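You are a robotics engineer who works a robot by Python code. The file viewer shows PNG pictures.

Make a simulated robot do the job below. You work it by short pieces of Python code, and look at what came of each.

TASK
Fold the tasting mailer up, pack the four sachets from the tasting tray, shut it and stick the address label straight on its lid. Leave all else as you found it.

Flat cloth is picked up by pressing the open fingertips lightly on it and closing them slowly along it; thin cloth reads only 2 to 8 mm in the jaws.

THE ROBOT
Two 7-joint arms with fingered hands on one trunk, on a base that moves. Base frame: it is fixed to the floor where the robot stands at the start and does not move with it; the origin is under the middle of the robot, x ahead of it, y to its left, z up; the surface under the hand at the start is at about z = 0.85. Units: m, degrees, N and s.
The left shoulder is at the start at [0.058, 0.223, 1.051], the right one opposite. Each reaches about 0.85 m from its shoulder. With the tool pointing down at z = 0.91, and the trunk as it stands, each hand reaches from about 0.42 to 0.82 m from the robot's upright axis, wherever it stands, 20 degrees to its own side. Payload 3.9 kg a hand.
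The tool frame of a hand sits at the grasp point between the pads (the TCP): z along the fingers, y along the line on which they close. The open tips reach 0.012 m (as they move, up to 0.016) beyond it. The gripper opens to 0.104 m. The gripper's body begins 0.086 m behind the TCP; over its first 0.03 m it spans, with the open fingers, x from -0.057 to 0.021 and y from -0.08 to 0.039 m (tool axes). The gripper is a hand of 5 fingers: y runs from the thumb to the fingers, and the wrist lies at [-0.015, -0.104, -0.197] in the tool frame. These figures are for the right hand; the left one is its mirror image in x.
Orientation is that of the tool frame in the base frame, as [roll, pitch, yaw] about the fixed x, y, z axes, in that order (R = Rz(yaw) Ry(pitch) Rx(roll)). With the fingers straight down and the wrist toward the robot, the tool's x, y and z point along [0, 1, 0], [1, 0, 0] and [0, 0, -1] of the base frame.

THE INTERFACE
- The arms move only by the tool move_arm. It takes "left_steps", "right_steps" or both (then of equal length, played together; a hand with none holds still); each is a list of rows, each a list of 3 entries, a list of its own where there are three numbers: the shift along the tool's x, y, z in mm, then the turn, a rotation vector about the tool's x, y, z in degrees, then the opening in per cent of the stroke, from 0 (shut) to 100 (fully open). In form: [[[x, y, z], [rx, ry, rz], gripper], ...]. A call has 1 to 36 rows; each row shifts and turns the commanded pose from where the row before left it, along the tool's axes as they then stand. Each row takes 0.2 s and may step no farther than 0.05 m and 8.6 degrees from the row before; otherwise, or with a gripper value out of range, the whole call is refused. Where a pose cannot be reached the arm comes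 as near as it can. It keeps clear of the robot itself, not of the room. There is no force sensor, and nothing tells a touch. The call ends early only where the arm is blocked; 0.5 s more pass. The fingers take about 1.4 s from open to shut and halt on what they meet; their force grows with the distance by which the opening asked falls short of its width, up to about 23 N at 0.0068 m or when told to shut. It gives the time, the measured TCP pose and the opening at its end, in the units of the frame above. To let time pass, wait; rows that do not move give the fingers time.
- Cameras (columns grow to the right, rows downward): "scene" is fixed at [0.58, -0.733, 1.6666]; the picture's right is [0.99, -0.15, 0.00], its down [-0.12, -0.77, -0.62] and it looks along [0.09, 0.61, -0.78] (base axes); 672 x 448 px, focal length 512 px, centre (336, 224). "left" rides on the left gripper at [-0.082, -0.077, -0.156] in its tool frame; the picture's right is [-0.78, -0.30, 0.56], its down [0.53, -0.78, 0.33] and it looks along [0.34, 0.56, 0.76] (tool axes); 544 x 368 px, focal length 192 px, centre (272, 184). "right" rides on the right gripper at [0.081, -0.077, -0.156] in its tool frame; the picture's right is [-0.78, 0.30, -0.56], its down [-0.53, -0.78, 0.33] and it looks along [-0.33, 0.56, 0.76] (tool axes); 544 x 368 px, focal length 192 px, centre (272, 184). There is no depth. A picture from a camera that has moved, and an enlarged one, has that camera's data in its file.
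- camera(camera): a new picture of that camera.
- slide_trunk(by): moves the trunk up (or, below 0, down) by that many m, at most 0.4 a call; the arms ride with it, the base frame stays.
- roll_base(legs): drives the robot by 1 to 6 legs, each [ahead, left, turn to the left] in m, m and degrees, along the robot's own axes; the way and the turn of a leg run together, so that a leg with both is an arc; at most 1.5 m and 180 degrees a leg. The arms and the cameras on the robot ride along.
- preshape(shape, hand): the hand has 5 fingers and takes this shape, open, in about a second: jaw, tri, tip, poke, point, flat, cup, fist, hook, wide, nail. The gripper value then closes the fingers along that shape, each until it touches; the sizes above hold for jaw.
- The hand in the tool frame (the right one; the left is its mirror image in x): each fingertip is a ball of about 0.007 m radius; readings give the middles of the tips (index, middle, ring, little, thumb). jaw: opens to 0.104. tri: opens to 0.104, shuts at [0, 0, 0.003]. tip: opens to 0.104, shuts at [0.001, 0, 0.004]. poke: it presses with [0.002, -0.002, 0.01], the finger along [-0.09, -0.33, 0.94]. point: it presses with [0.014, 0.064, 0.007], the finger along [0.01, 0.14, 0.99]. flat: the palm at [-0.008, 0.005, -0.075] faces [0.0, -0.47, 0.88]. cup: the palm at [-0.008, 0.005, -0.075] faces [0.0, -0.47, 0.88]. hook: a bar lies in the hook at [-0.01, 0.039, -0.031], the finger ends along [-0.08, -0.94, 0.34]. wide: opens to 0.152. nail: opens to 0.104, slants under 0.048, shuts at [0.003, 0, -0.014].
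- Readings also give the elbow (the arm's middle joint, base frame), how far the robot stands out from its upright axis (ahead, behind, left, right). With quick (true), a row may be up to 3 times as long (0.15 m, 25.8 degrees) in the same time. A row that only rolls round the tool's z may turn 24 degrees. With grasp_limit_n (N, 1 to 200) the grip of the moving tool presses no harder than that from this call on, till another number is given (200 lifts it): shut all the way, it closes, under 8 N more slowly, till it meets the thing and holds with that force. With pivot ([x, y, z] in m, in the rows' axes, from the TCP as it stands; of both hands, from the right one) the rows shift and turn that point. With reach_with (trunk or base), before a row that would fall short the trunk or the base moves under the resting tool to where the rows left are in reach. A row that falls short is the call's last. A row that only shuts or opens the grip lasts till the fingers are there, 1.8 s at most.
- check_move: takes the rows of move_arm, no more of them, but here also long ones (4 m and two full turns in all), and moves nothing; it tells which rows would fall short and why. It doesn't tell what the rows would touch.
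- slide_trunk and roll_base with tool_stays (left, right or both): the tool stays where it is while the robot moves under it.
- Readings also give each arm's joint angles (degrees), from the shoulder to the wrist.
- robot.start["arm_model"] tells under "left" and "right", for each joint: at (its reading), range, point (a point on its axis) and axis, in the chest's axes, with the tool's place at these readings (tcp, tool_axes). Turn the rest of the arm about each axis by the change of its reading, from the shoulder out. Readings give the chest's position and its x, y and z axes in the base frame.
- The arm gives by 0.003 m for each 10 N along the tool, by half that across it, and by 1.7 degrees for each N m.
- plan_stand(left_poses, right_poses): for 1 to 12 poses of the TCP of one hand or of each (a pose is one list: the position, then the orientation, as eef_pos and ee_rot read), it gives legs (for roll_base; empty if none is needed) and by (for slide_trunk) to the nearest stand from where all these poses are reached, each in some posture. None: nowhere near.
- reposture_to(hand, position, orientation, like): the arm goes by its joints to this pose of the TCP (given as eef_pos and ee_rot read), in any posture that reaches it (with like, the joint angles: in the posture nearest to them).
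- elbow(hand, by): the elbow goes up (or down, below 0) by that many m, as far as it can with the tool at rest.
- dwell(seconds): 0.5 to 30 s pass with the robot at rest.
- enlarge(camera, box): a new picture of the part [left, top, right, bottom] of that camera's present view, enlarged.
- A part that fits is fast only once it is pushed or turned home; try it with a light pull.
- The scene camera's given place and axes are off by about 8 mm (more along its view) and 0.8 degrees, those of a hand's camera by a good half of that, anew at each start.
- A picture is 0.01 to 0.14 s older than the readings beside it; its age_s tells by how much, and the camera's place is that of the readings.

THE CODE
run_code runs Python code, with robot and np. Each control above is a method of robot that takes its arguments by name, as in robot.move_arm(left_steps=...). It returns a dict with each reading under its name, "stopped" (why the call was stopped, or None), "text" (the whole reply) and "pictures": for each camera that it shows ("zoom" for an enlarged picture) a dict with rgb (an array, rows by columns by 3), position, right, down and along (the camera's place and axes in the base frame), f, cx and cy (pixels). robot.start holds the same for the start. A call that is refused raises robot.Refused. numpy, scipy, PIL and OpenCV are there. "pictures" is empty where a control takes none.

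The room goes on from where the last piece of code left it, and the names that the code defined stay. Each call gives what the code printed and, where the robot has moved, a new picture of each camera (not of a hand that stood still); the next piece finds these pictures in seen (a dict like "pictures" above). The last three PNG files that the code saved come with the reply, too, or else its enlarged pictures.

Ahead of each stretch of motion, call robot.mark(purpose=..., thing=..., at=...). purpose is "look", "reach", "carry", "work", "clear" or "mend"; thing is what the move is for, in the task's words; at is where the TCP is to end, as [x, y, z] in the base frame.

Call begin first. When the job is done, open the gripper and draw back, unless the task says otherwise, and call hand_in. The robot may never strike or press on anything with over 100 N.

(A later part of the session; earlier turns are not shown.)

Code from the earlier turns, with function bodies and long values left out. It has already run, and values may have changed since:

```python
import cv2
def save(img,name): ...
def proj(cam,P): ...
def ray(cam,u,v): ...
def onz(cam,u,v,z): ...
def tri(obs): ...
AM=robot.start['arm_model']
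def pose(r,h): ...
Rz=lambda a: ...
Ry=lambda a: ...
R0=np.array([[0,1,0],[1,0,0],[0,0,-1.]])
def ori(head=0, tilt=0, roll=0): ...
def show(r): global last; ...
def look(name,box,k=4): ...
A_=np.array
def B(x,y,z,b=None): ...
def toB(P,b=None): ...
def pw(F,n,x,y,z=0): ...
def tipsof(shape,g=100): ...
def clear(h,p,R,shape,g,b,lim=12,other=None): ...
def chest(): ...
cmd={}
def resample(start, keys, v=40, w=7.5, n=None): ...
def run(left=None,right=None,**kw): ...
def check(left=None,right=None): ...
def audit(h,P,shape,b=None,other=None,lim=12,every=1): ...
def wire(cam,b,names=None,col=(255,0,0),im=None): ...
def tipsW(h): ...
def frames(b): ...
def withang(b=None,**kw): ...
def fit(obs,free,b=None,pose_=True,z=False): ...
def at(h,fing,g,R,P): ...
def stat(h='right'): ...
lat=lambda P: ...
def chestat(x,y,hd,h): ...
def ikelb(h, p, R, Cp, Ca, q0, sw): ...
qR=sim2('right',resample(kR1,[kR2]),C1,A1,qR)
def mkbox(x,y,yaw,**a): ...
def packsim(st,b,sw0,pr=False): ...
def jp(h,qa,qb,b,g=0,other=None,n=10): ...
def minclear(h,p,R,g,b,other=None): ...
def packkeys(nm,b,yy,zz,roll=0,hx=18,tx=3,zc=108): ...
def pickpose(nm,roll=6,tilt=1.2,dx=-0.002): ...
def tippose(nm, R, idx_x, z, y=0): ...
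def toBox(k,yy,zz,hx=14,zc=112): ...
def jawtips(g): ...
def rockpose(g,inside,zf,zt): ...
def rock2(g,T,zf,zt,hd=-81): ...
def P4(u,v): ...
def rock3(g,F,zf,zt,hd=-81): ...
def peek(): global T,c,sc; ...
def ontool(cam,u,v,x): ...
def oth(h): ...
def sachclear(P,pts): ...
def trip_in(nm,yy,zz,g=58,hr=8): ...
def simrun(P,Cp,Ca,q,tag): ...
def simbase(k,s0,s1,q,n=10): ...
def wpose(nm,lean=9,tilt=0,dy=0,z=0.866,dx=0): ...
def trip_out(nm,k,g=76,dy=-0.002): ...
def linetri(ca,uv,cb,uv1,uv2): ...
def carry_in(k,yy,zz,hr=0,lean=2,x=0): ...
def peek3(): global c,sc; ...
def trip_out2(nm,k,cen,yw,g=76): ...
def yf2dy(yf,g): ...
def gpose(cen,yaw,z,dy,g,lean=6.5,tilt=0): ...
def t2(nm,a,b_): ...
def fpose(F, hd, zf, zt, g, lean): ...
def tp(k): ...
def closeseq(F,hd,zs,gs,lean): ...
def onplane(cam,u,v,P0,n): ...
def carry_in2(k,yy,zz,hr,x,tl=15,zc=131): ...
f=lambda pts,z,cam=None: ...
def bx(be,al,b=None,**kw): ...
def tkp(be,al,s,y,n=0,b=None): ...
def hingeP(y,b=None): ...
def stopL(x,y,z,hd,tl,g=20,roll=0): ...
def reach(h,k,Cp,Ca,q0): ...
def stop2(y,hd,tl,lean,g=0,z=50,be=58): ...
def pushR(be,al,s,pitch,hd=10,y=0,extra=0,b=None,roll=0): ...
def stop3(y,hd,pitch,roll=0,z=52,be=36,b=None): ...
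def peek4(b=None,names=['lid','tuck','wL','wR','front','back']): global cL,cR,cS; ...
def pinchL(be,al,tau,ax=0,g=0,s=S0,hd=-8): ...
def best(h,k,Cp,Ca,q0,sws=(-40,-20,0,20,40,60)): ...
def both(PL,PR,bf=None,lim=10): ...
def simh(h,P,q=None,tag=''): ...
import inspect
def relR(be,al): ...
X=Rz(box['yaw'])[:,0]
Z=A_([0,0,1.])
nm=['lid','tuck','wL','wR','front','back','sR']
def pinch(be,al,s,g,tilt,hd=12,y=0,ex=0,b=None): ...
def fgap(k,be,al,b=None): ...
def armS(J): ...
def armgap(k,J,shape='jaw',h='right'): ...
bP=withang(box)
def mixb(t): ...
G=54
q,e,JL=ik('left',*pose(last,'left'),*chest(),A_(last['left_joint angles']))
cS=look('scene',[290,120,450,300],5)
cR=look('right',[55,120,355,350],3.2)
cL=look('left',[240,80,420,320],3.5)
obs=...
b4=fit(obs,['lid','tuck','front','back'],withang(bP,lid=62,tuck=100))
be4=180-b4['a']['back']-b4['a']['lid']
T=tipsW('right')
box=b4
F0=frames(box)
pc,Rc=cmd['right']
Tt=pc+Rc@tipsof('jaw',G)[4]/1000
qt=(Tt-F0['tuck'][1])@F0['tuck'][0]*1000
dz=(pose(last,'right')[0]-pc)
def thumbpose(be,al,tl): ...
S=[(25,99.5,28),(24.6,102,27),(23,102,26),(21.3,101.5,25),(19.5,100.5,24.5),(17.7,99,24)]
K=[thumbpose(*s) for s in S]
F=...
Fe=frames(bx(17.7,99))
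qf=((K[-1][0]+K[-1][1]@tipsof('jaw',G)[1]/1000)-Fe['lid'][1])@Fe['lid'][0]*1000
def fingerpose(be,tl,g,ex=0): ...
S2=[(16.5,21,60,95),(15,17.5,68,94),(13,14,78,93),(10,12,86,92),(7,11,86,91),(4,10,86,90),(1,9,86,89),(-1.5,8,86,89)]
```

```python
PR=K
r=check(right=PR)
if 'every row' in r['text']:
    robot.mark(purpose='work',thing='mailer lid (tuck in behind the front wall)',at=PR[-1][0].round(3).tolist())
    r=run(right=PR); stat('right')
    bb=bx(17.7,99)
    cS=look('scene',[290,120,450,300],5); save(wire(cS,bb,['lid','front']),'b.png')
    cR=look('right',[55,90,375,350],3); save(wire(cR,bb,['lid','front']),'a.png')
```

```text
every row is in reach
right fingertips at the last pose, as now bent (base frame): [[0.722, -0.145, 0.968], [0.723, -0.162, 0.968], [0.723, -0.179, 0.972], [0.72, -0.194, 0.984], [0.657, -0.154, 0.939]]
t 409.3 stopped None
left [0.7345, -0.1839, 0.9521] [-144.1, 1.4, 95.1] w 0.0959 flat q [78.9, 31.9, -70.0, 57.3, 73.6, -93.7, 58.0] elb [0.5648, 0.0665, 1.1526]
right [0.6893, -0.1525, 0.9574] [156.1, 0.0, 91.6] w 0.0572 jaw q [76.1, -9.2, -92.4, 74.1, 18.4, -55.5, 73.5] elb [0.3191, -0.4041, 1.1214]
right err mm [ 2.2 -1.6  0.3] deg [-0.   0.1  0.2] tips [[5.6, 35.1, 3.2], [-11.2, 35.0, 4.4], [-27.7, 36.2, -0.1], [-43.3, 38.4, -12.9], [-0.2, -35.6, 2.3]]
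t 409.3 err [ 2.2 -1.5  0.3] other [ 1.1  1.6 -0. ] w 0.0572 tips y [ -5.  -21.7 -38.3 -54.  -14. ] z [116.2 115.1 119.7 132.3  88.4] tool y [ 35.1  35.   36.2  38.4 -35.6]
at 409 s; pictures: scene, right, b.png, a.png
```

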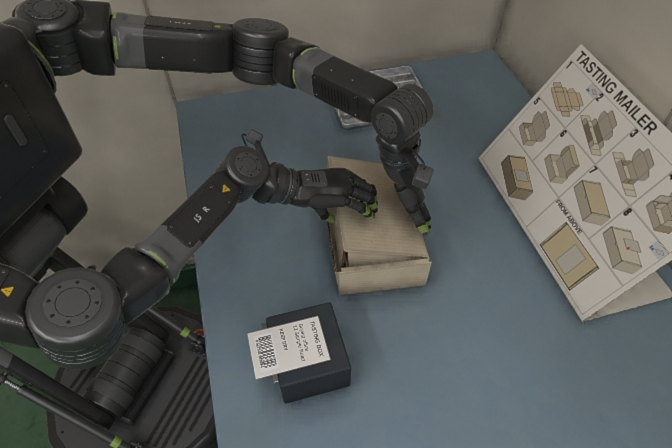

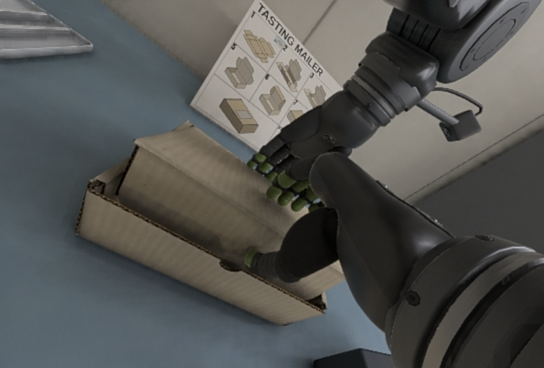

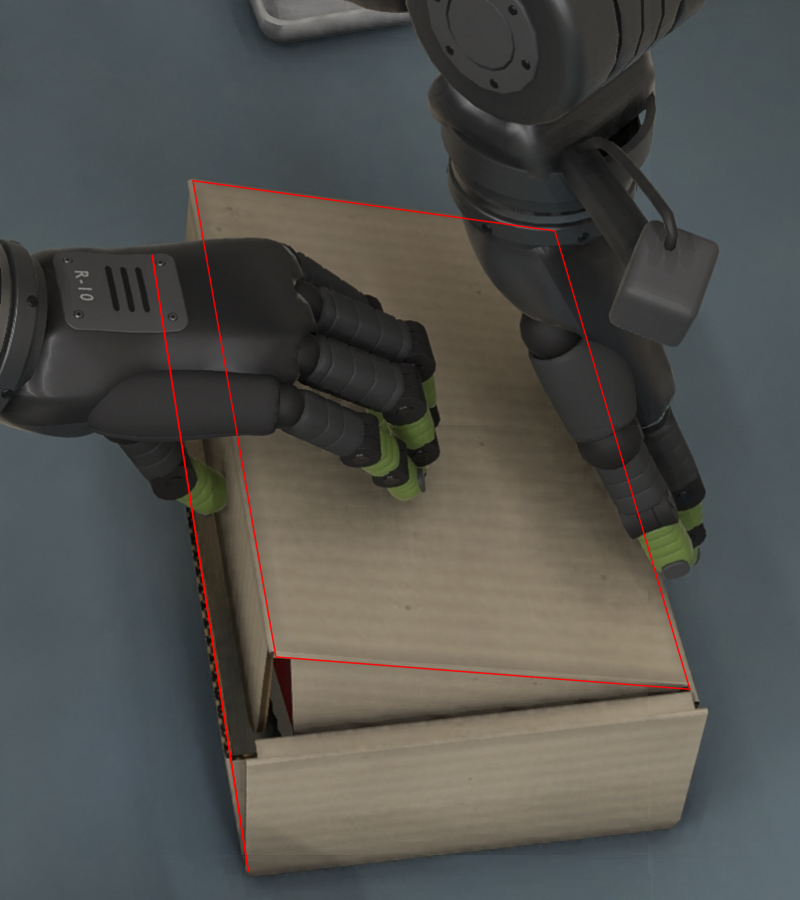

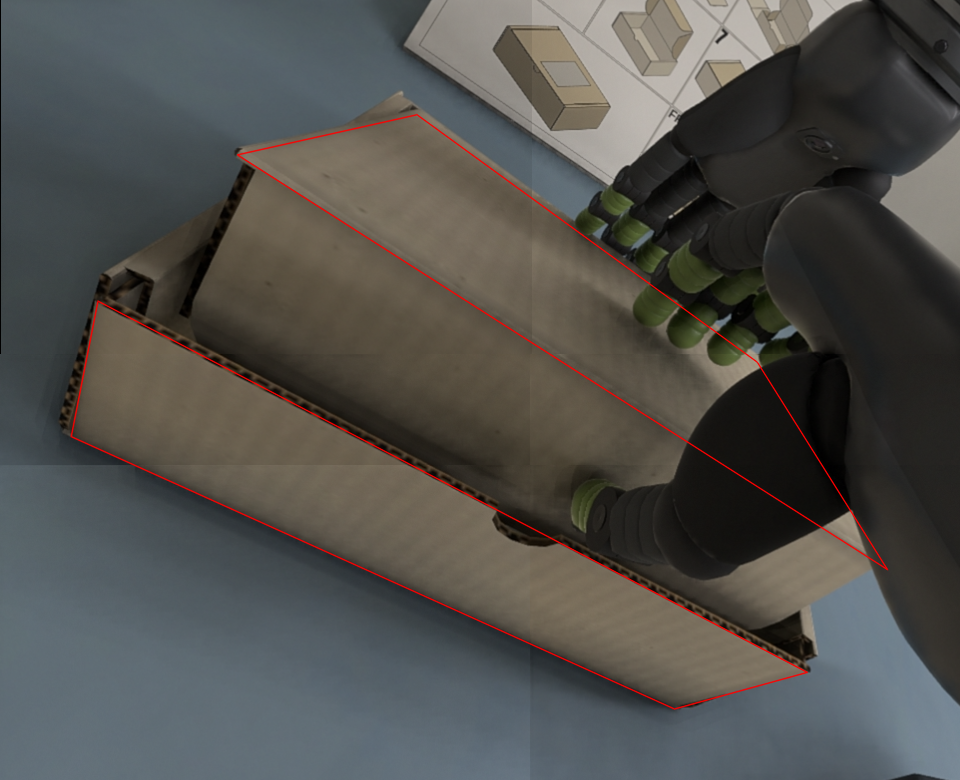

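```python
S2=[(17.2,20.5,54,98),(16.2,18,60,95),(14.8,15,68,94),(13,12.5,78,93),(10.5,11,86,92),(8,10.5,86,91),(5.5,10,86,90),(3,9.5,86,90),(1,9,86,89),(-0.7,8.5,86,89)]
PR=[fingerpose(be,tl,g,2.5) for be,tl,g,al in S2]
dz=pose(last,'right')[0]-cmd['right'][0]
for k,(be,tl,g,al) in zip(PR[:5],S2): print(be,'th',toB(k[0]+dz+k[1]@tipsof('jaw',g)[4]/1000).round(1),clear('right',k[0]+dz,k[1],'jaw',g,bx(be,al),8,oth('right')))
r=check(right=PR)
if 'every row' in r['text']:
    robot.mark(purpose='work',thing='mailer lid (press it shut)',at=PR[-1][0].round(3).tolist())
    r=run(right=PR); stat('right')
    bb=bx(0,89)
    cS=look('scene',[290,120,450,300],5); save(wire(cS,bb,['lid','front']),'b.png')
    cR=look('right',[55,60,375,320],3); save(cR['rgb'],'a.png')
```

```text
17.2 th [-80.7 -13.7  91. ] lid:idxT -1(259,-4) | tuck:thT -3(341,-14) | HANDS ring1-th1 25
16.2 th [-88.6 -14.   90. ] lid:idxT -1(259,-4) | tuck:thT 3(341,-14) | HANDS ring1-th1 27
14.8 th [-99.1 -14.4  88.9] lid:idxT -1(259,-4) | HANDS ring1-th1 29
13 th [-111.8  -14.9   86.8] lid:midT -1(257,-21) | HANDS ring1-th1 34
10.5 th [-122.3  -15.3   83.1] lid:midT -1(257,-21) | HANDS ring1-th1 39
every row is in reach
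right fingertips at the last pose, as now bent (base frame): [[0.697, -0.146, 0.931], [0.698, -0.163, 0.931], [0.699, -0.179, 0.935], [0.699, -0.195, 0.947], [0.627, -0.154, 0.921]]
t 411.9 stopped None
left [0.732, -0.1841, 0.9507] [-143.6, 1.6, 95.3] w 0.0959 flat q [78.7, 31.9, -69.9, 57.3, 73.9, -93.7, 58.2] elb [0.5666, 0.0667, 1.1544]
right [0.6642, -0.1522, 0.9289] [171.1, -0.1, 91.7] w 0.0902 jaw q [77.0, -11.1, -90.7, 70.0, 37.0, -60.1, 61.5] elb [0.3254, -0.3941, 1.1278]
right err mm [ 4.  -1.1 -0.4] deg [ 0.1 -0.4  0.3] tips [[5.9, 51.0, 4.1], [-11.2, 53.6, 3.2], [-27.6, 51.5, 0.5], [-43.3, 52.4, -17.1], [-0.6, -53.6, 3.1]]
t 411.9 err [ 4.  -1.1 -0.4] other [-1.4  1.4 -1.4] w 0.0902 tips y [ -4.  -20.9 -37.4 -53.2 -15.8] z [ 80.2  81.5  83.8 101.3  65. ] tool y [ 51.   53.6  51.5  52.4 -53.6]
at 412 s; pictures: scene, right, b.png, a.png
```

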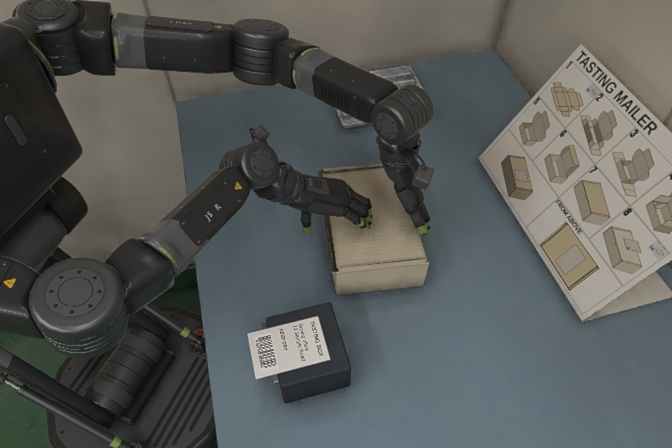

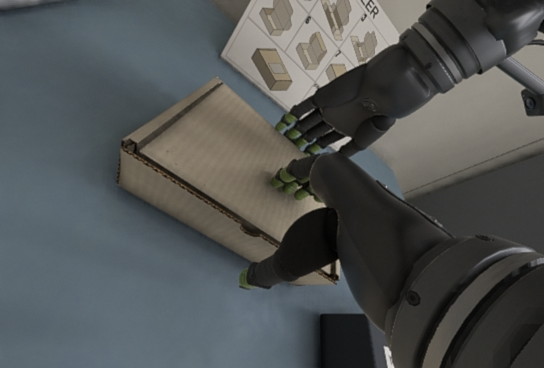

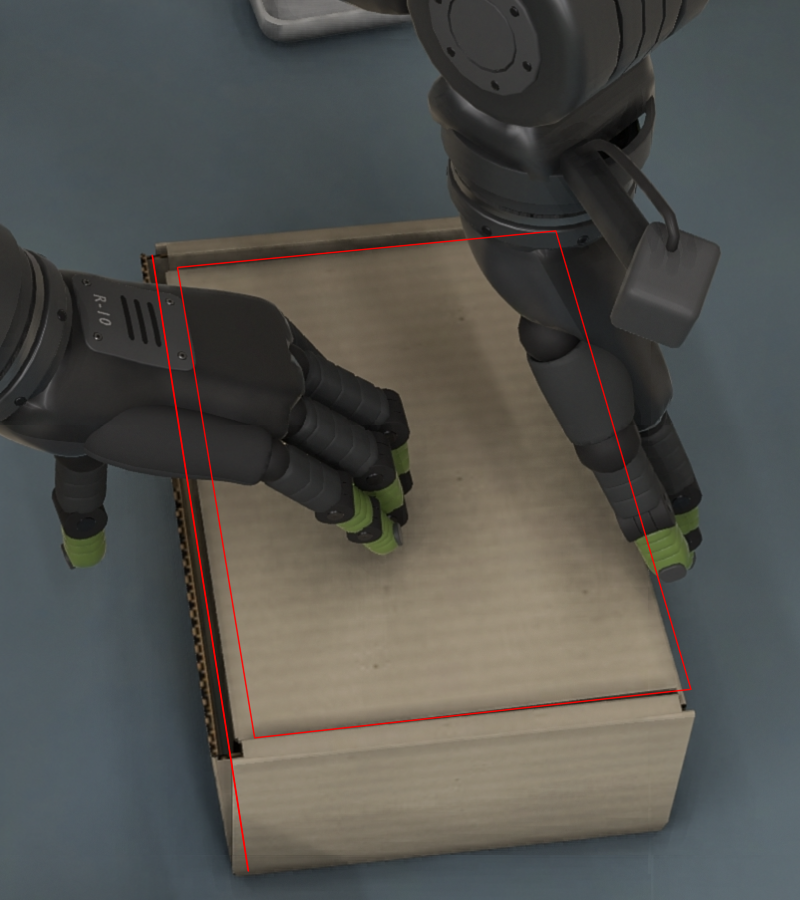

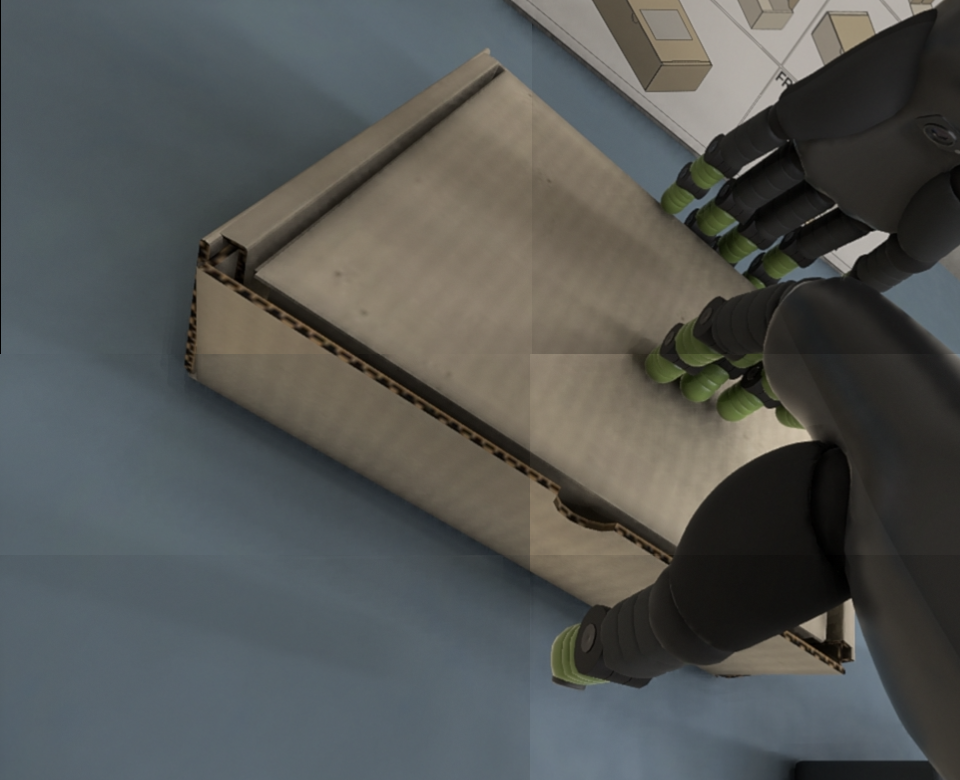

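```python
cP=look('scene',[235,295,365,410],6); save(cP['rgb'],'a.png')
cC=look('scene',[485,130,672,325],4.5); save(cC['rgb'],'b.png')
c3=look('right',[170,40,330,140],6); save(c3['rgb'],'c.png')
```

```text
at 412 s; pictures: a.png, b.png, c.png
```

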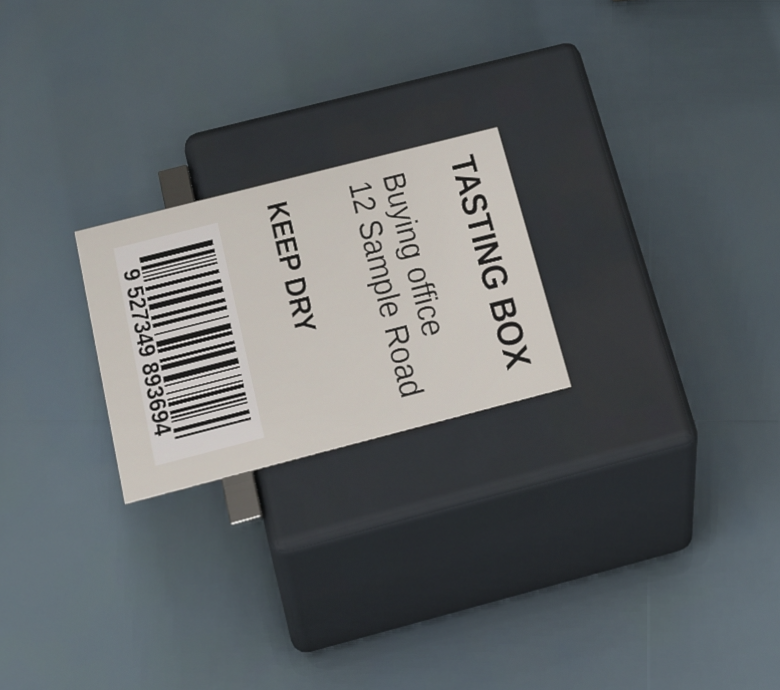

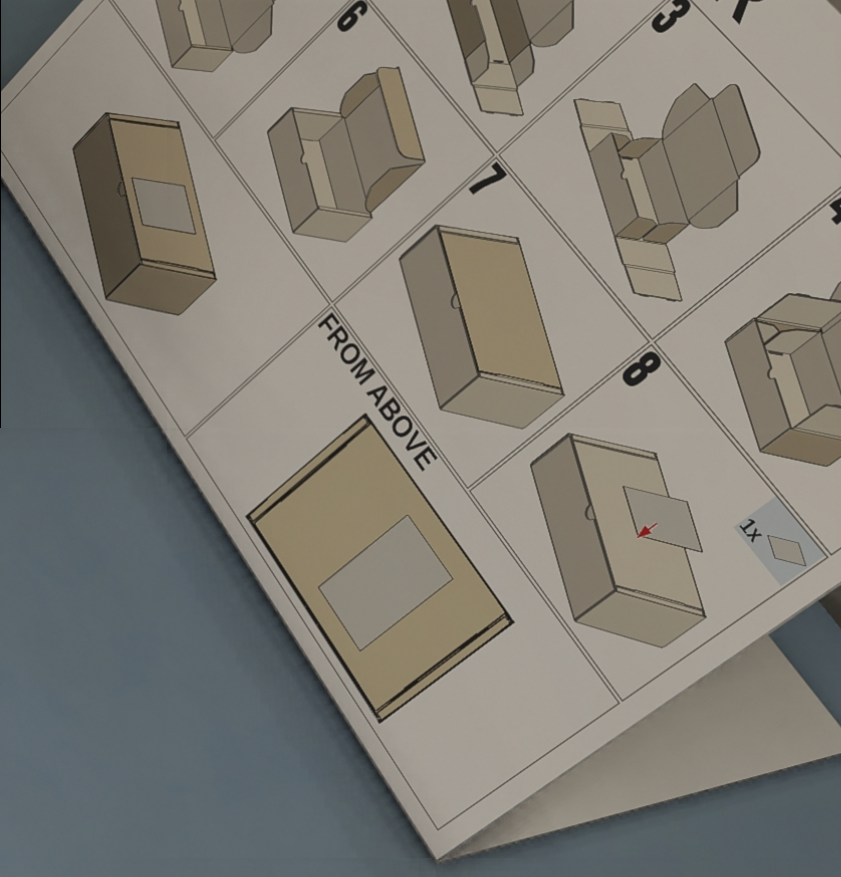

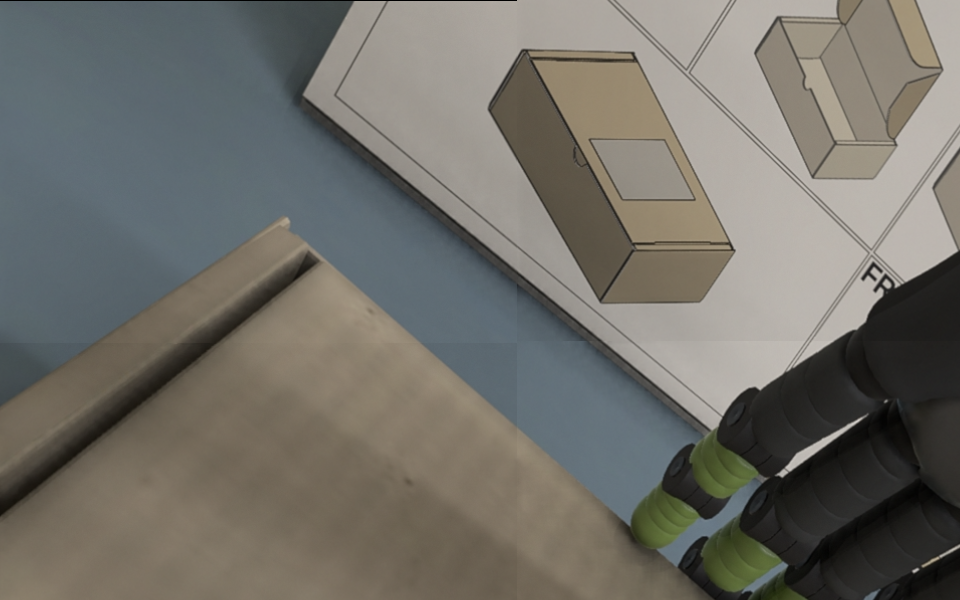

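```python
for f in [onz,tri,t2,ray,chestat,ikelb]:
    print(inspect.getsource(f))
LP=[(75,232),(125,504),(571,386),(498,127)]
for z in (0.923,0.928): print(z,[onz(cP,uv,z).round(4).tolist() for uv in LP])
print('strip',[onz(cP,uv,0.920).round(4).tolist() for uv in [(159,171),(187,166),(231,524),(261,517)]])
print(AM['right']['range']); print(chest())
qR=A_(last['right_joint angles'])
for p_ in (12,20,28):
    for nm_,P,hd in [('printer',(0.507,-0.391,0.926),7),('pre',(0.465,-0.396,0.940),7),('lid',B(-46,-19,100),box['yaw'])]:
        print(p_,nm_,[b_ for b_ in best('right',(A_(P),ori(hd,90-p_,0)),*chest(),qR) if b_[0]<3])
```

```text
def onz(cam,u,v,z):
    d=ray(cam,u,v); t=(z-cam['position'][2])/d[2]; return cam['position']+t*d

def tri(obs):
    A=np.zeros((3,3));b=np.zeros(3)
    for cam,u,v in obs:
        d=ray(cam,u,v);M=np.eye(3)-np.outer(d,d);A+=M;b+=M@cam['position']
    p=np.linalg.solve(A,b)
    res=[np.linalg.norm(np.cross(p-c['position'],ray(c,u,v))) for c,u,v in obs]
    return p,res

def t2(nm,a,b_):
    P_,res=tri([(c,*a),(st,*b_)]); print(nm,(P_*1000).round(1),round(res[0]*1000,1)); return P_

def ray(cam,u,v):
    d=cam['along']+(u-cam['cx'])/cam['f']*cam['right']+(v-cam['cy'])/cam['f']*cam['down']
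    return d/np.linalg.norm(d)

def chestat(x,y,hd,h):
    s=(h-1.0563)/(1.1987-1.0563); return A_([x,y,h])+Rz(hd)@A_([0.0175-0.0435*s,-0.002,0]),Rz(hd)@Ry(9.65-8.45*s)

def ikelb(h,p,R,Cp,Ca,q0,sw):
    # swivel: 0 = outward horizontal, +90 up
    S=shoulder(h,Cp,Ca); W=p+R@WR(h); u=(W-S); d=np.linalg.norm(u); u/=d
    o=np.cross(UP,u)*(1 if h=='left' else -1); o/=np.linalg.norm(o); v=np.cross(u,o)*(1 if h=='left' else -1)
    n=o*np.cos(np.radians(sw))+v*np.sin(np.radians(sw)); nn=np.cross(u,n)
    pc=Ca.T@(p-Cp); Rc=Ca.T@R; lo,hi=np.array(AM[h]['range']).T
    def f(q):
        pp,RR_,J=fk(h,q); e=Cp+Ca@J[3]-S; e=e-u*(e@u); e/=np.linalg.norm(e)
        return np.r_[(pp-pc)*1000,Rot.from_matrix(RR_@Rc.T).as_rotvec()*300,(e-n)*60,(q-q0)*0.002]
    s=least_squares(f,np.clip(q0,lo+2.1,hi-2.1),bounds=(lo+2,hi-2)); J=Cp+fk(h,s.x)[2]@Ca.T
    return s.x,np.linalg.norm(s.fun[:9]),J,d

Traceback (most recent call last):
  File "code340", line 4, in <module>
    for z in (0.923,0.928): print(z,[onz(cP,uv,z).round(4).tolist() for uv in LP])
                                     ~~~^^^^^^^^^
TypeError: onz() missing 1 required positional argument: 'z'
at 412 s; pictures: none, as the robot has not moved
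```

```python
for z in (0.923,0.928): print(z,[onz(cP,*uv,z).round(4).tolist() for uv in LP])
print('strip',[onz(cP,*uv,0.920).round(4).tolist() for uv in [(159,171),(187,166),(231,524),(261,517)]])
print(AM['right']['range']); print(chest())
qR=A_(last['right_joint angles'])
for p_ in (12,20,28):
    for nm_,P,hd in [('printer',(0.507,-0.391,0.926),7),('pre',(0.465,-0.396,0.940),7),('lid',B(-46,-19,100),box['yaw'])]:
        print(p_,nm_,[(float(b_[0]),b_[1],b_[2],float(b_[3])) for b_ in best('right',(A_(P),ori(hd,90-p_,0)),*chest(),qR,sws=(-60,-40,-20,0,20)) if b_[0]<3])
```

```text
0.923 [[0.494, -0.3512, 0.923], [0.5029, -0.427, 0.923], [0.6165, -0.4133, 0.923], [0.6077, -0.3377, 0.923]]
0.928 [[0.4945, -0.3538, 0.928], [0.5034, -0.429, 0.928], [0.6162, -0.4155, 0.928], [0.6075, -0.3404, 0.928]]
strip [[0.5166, -0.3352, 0.92], [0.5241, -0.3349, 0.92], [0.5282, -0.4348, 0.92], [0.5357, -0.4342, 0.92]]
[[-66.0, 170.0], [-23.0, 147.0], [-147.0, 147.0], [2.0, 144.0], [-164.0, 164.0], [-115.0, 115.0], [-172.0, 172.0]]
(array([ 0.0964, -0.0973,  1.2066]), array([[ 0.8641,  0.5029,  0.0198],
       [-0.5028,  0.8643, -0.0093],
       [-0.0218, -0.002 ,  0.9998]]))
12 printer [(0.9, -40, [14.0, 32.0, -48.0, 95.0, -139.0, -35.0, 170.0], 0.457), (0.0, -20, [29.0, 39.0, -70.0, 94.0, -117.0, -47.0, 156.0], 0.457), (0.0, 0, [47.0, 41.0, -96.0, 94.0, -100.0, -61.0, 151.0], 0.457), (0.0, 20, [64.0, 36.0, -121.0, 94.0, -87.0, -76.0, 150.0], 0.457)]
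12 pre [(0.0, -20, [20.0, 44.0, -63.0, 103.0, -120.0, -44.0, 157.0], 0.424), (0.0, 0, [42.0, 48.0, -92.0, 103.0, -103.0, -59.0, 149.0], 0.424), (0.0, 20, [62.0, 44.0, -120.0, 103.0, -91.0, -75.0, 147.0], 0.424)]
12 lid [(0.0, -60, [34.0, -13.0, -66.0, 57.0, -112.0, -45.0, 131.0], 0.573), (0.0, -40, [43.0, -11.0, -82.0, 57.0, -92.0, -55.0, 128.0], 0.573), (0.0, -20, [52.0, -11.0, -98.0, 57.0, -76.0, -64.0, 130.0], 0.573), (0.0, 0, [61.0, -13.0, -114.0, 57.0, -60.0, -74.0, 134.0], 0.573), (0.0, 20, [69.0, -18.0, -130.0, 57.0, -44.0, -81.0, 140.0], 0.573)]
20 printer [(0.0, -40, [13.0, 34.0, -45.0, 101.0, -132.0, -22.0, 163.0], 0.431), (0.0, -20, [29.0, 42.0, -68.0, 101.0, -106.0, -36.0, 148.0], 0.431), (0.0, 0, [49.0, 44.0, -95.0, 101.0, -91.0, -52.0, 144.0], 0.431), (0.0, 20, [68.0, 39.0, -121.0, 101.0, -80.0, -68.0, 146.0], 0.431)]
20 pre [(0.0, -40, [4.0, 37.0, -37.0, 109.0, -138.0, -20.0, 169.0], 0.397), (0.0, -20, [20.0, 47.0, -61.0, 109.0, -109.0, -34.0, 148.0], 0.397), (0.0, 0, [43.0, 51.0, -91.0, 109.0, -94.0, -51.0, 143.0], 0.397), (0.0, 20, [66.0, 47.0, -121.0, 109.0, -84.0, -67.0, 143.0], 0.397)]
20 lid [(0.0, -60, [34.0, -11.0, -66.0, 65.0, -94.0, -38.0, 114.0], 0.552), (0.0, -40, [44.0, -8.0, -81.0, 65.0, -78.0, -50.0, 115.0], 0.552), (0.0, -20, [54.0, -8.0, -97.0, 65.0, -64.0, -60.0, 120.0], 0.552), (0.0, 0, [65.0, -11.0, -113.0, 65.0, -50.0, -70.0, 126.0], 0.552), (0.0, 20, [74.0, -16.0, -128.0, 65.0, -36.0, -77.0, 135.0], 0.552)]
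28 printer [(0.0, -40, [13.0, 35.0, -44.0, 107.0, -105.0, -12.0, 138.0], 0.408), (0.0, -20, [30.0, 44.0, -67.0, 107.0, -88.0, -28.0, 133.0], 0.408), (0.0, 0, [52.0, 46.0, -95.0, 107.0, -80.0, -45.0, 135.0], 0.408), (0.0, 20, [72.0, 41.0, -122.0, 107.0, -72.0, -61.0, 141.0], 0.408)]
28 pre [(0.0, -60, [-4.0, 24.0, -19.0, 115.0, -75.0, 10.0, 98.0], 0.373), (0.0, -40, [4.0, 38.0, -35.0, 115.0, -110.0, -8.0, 142.0], 0.373), (0.0, -20, [21.0, 49.0, -59.0, 115.0, -90.0, -26.0, 131.0], 0.373), (0.0, 0, [46.0, 54.0, -90.0, 115.0, -82.0, -43.0, 134.0], 0.373), (0.0, 20, [71.0, 49.0, -122.0, 115.0, -75.0, -60.0, 138.0], 0.373)]
28 lid [(0.0, -60, [35.0, -10.0, -65.0, 72.0, -72.0, -36.0, 94.0], 0.535), (0.0, -40, [46.0, -7.0, -80.0, 72.0, -62.0, -47.0, 101.0], 0.535), (0.0, -20, [57.0, -6.0, -95.0, 72.0, -51.0, -57.0, 110.0], 0.535), (0.0, 0, [68.0, -9.0, -111.0, 72.0, -40.0, -66.0, 119.0], 0.535), (0.0, 20, [78.0, -14.0, -125.0, 72.0, -28.0, -73.0, 130.0], 0.535)]
at 412 s; pictures: none, as the robot has not moved
```

```python
pc,Rc=cmd['right']
HL=6.7; UL=Rz(HL)[:,0]; VL=Rz(HL)[:,1]
NE=A_([0.4988,-0.3905,0.926])   # middle of the label's near edge
pre=(NE-UL*0.035+Z*0.002,ori(HL,70,0),40)
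k1=(pc+Z*0.012,Rc,86); k2=(pc+Z*0.045-X*0.012,ori(2,15,0),82); k3=(A_([0.560,-0.235,1.005]),ori(4,38,0),65); k4=(A_([0.468,-0.355,0.975]),ori(6,62,0),48)
PR1=[(pc+Z*0.004,Rc,86),k1]+resample(k1,[k2],v=20)
PR2=resample(k2,[k3,k4,pre],v=38,w=7)
bb=bx(0,89)
audit('right',PR1+PR2,'jaw',bb,oth('right'),lim=12)
simh('right',PR1+PR2); r=check(right=PR1+PR2)
if 'every row' in r['text']:
    robot.mark(purpose='clear',thing='mailer lid',at=PR1[-1][0].round(3).tolist())
    r=run(right=PR1)
    cS=look('scene',[290,120,450,300],5); save(cS['rgb'],'b.png')
    cR=look('right',[100,80,380,340],3.3); save(cR['rgb'],'a.png')
```

```text
0 lid:midT 1(259,-20)
1 lid:midT 9(259,-20)
right  13 err 0.0 dq 18 J6 -66..-48 elb zmin 1.05 latmax -0.39 [ 48.  50. -99. 108. -93. -56. 143.]
every row is in reach
right fingertips at the last pose, as now bent (base frame): [[0.487, -0.388, 0.974], [0.489, -0.405, 0.976], [0.489, -0.423, 0.975], [0.474, -0.439, 0.982], [0.452, -0.399, 0.876]]
t 413.4 stopped None
left [0.7322, -0.1839, 0.9507] [-143.6, 1.6, 95.3] w 0.0959 flat q [78.8, 32.0, -69.8, 57.4, 74.0, -93.8, 58.2] elb [0.5638, 0.0686, 1.151]
right [0.6507, -0.1533, 0.9736] [165.0, -0.1, 92.1] w 0.0858 jaw q [80.1, -6.7, -89.8, 81.7, 31.9, -63.6, 67.8] elb [0.3199, -0.4212, 1.1443]
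right err mm [ 2.5 -2.7 -0.7] deg [0.1 0.  0.1] tips [[6.5, 49.6, 4.2], [-10.6, 49.4, 4.3], [-27.9, 50.8, 0.3], [-42.9, 49.7, -16.0], [0.7, -49.8, 3.2]]
at 413 s; pictures: scene, right, b.png, a.png
```

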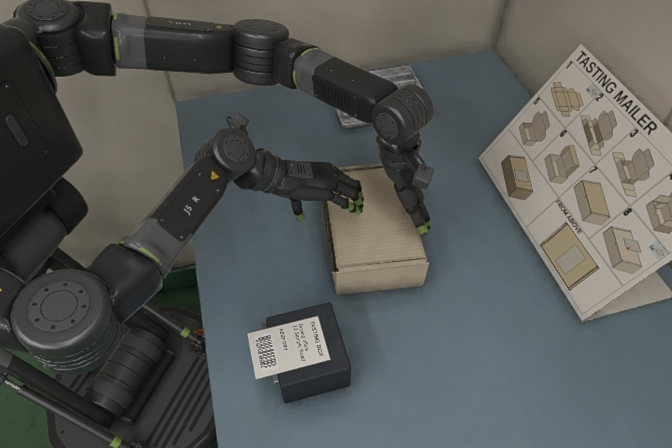

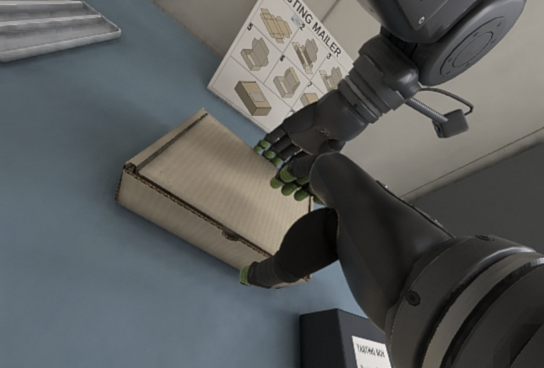

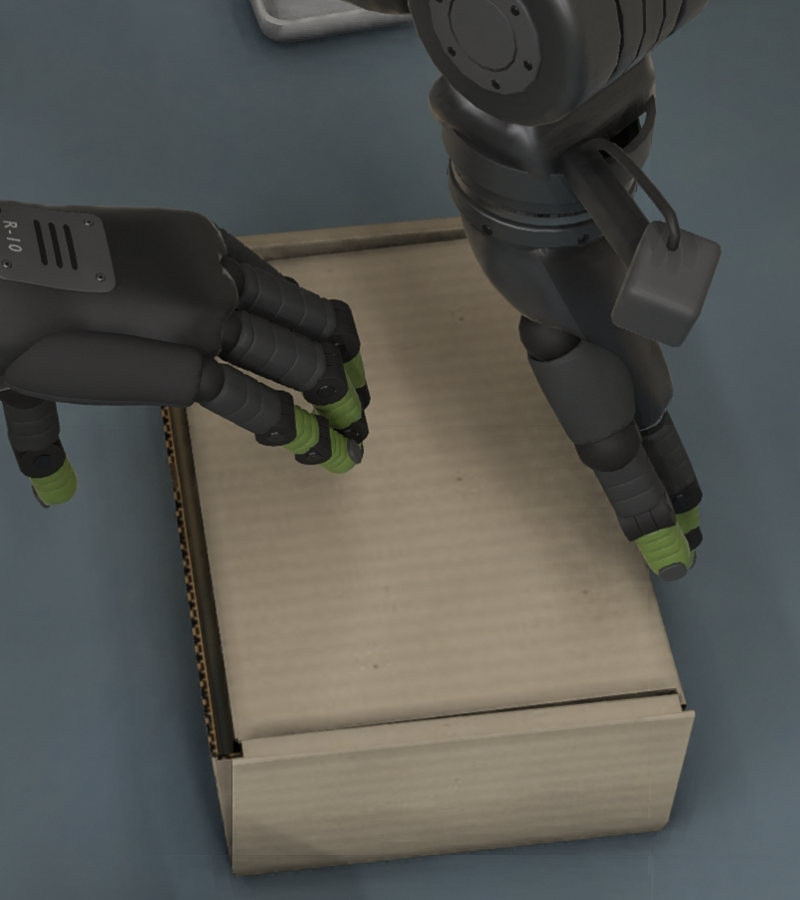

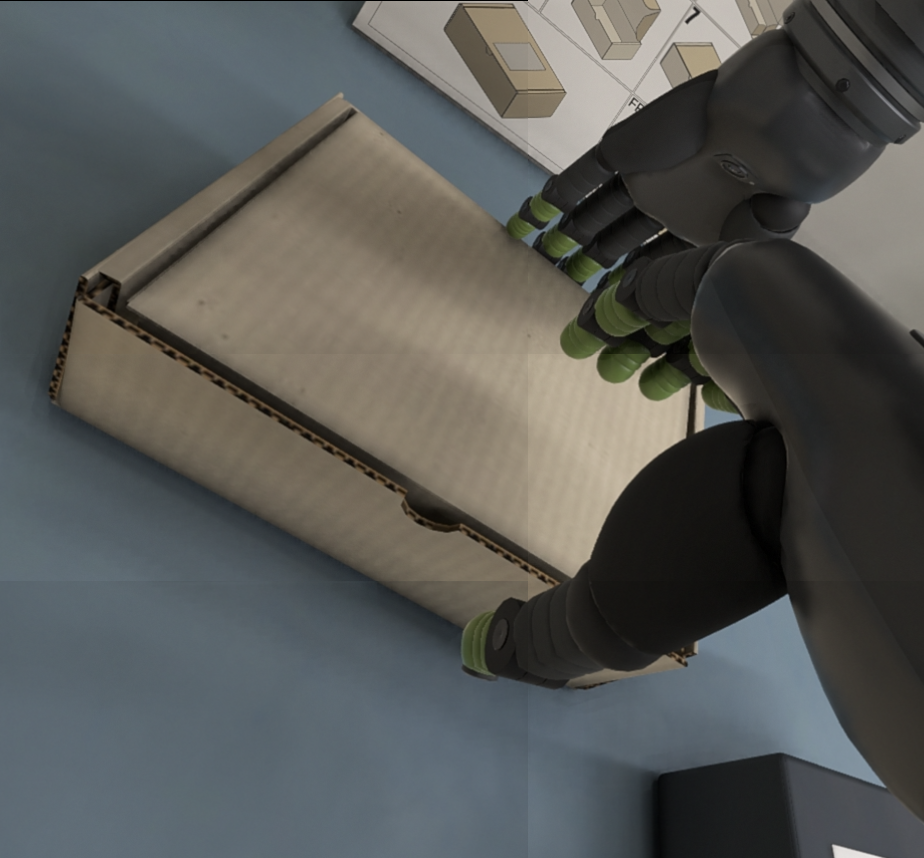

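```python
robot.mark(purpose='reach',thing='address label',at=pre[0].round(3).tolist())
r=run(right=PR2)
cP=look('scene',[215,285,365,410],6); save(cP['rgb'],'a.png')
cR=look('right',[200,130,400,290],4.8); save(cR['rgb'],'b.png')
cL=look('left',[400,170,544,368],4); save(cL['rgb'],'c.png')
```

```text
t 415.8 stopped None
left [0.7311, -0.1853, 0.9498] [-143.6, 1.5, 95.4] w 0.0959 flat q [78.6, 31.9, -69.9, 57.0, 74.0, -93.6, 58.0] elb [0.5631, 0.0641, 1.1496]
right [0.467, -0.3971, 0.9282] [110.1, 0.0, 97.0] w 0.0407 jaw q [46.3, 49.5, -95.9, 107.3, -93.6, -53.8, 142.9] elb [0.0382, -0.5948, 1.0442]
right err mm [ 3.  -2.5  0.2] deg [-0.   0.1  0.3] tips [[5.3, 27.3, 4.0], [-10.5, 27.7, 3.7], [-26.4, 27.9, 0.1], [-41.8, 31.2, -11.9], [0.2, -25.7, 3.1]]
at 416 s; pictures: scene, right, a.png, b.png, c.png
```

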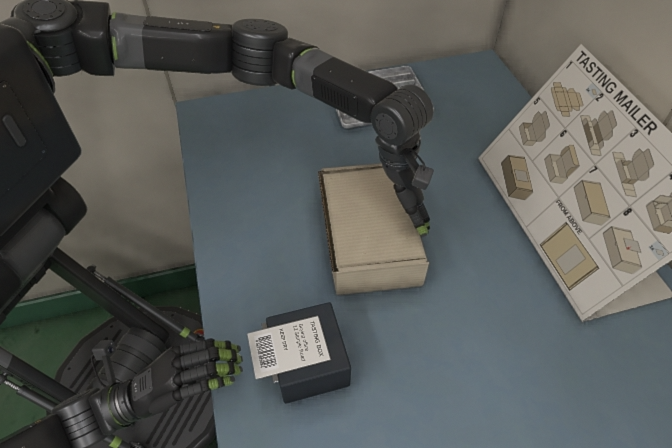

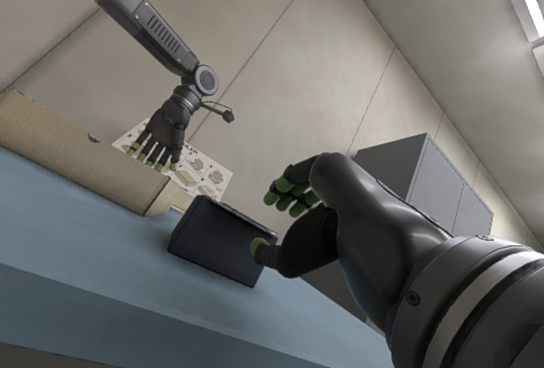

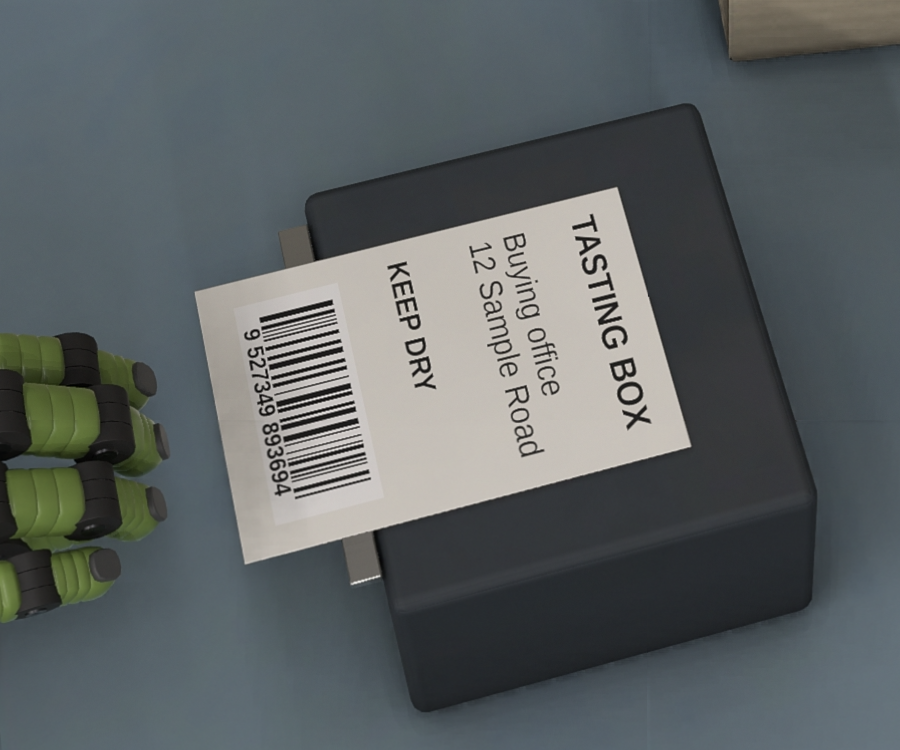

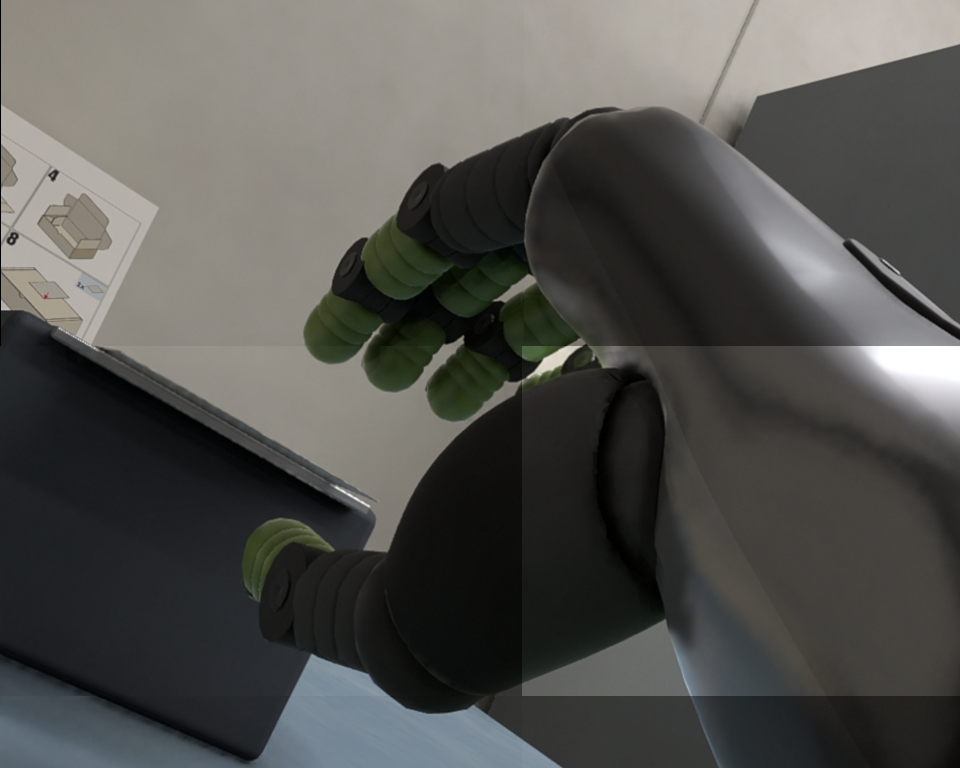

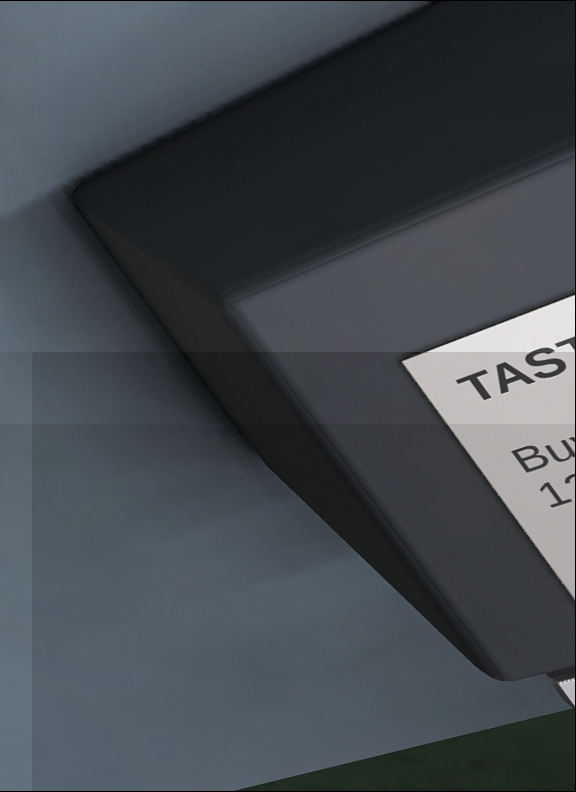

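```python
cZ=look('right',[205,190,290,245],6); 
im=cv2.resize(cZ['rgb'],None,fx=2,fy=2,interpolation=cv2.INTER_CUBIC); im=np.clip(im.astype(float)*1.8,0,255).astype(np.uint8); save(im,'c.png')
for nm_,a,b_ in [('nearL',(195,292),(106,346)),('nearR',(245,564),(376,501)),('stripL',(279,231),(57,330)),('stripR',(351,584),(369,509))]:
    P_,res=tri([(cP,*a),(cR,*b_)]); print(nm_,(P_*1000).round(1),np.round(res[0]*1000,1))
P_,res=tri([(cP,618,187),(cL,402,361)]); print('farL',(P_*1000).round(1),res)
T=tipsW('right'); print((T*1000).round(1))
im=cP['rgb'].copy()
for t in T: u=proj(cP,t)[0]; cv2.circle(im,(int(u[0]),int(u[1])),int(7.3/1000*cP['f']/np.linalg.norm(t-cP['position'])),(255,0,0),1)
save(im,'a.png')
im=cR['rgb'].copy()
for t in T: u=proj(cR,t)[0]; cv2.circle(im,(int(u[0]),int(u[1])),int(7.3/1000*cR['f']/((t-cR['position'])@cR['along'])),(255,0,0),1)
save(im,'b.png'); print(cR['position'])
```

```text
nearL [ 494. -349.  924.] 2.4
nearR [ 503.4 -426.7  925.2] 1.1
stripL [ 516.9 -336.5  923.7] 0.6
stripR [ 528.7 -435.7  924. ] 0.7
farL [ 608.3 -339.7  925.5] [np.float64(0.0009126677179097679), np.float64(0.0009126677179098703)]
[[ 479.4 -390.2  952.5]
 [ 481.2 -405.9  952.9]
 [ 479.8 -422.1  954.4]
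 [ 471.6 -438.6  961.6]
 [ 461.1 -397.6  903. ]]
[ 0.2793 -0.3351  0.9115]
at 416 s; pictures: c.png, a.png, b.png
```

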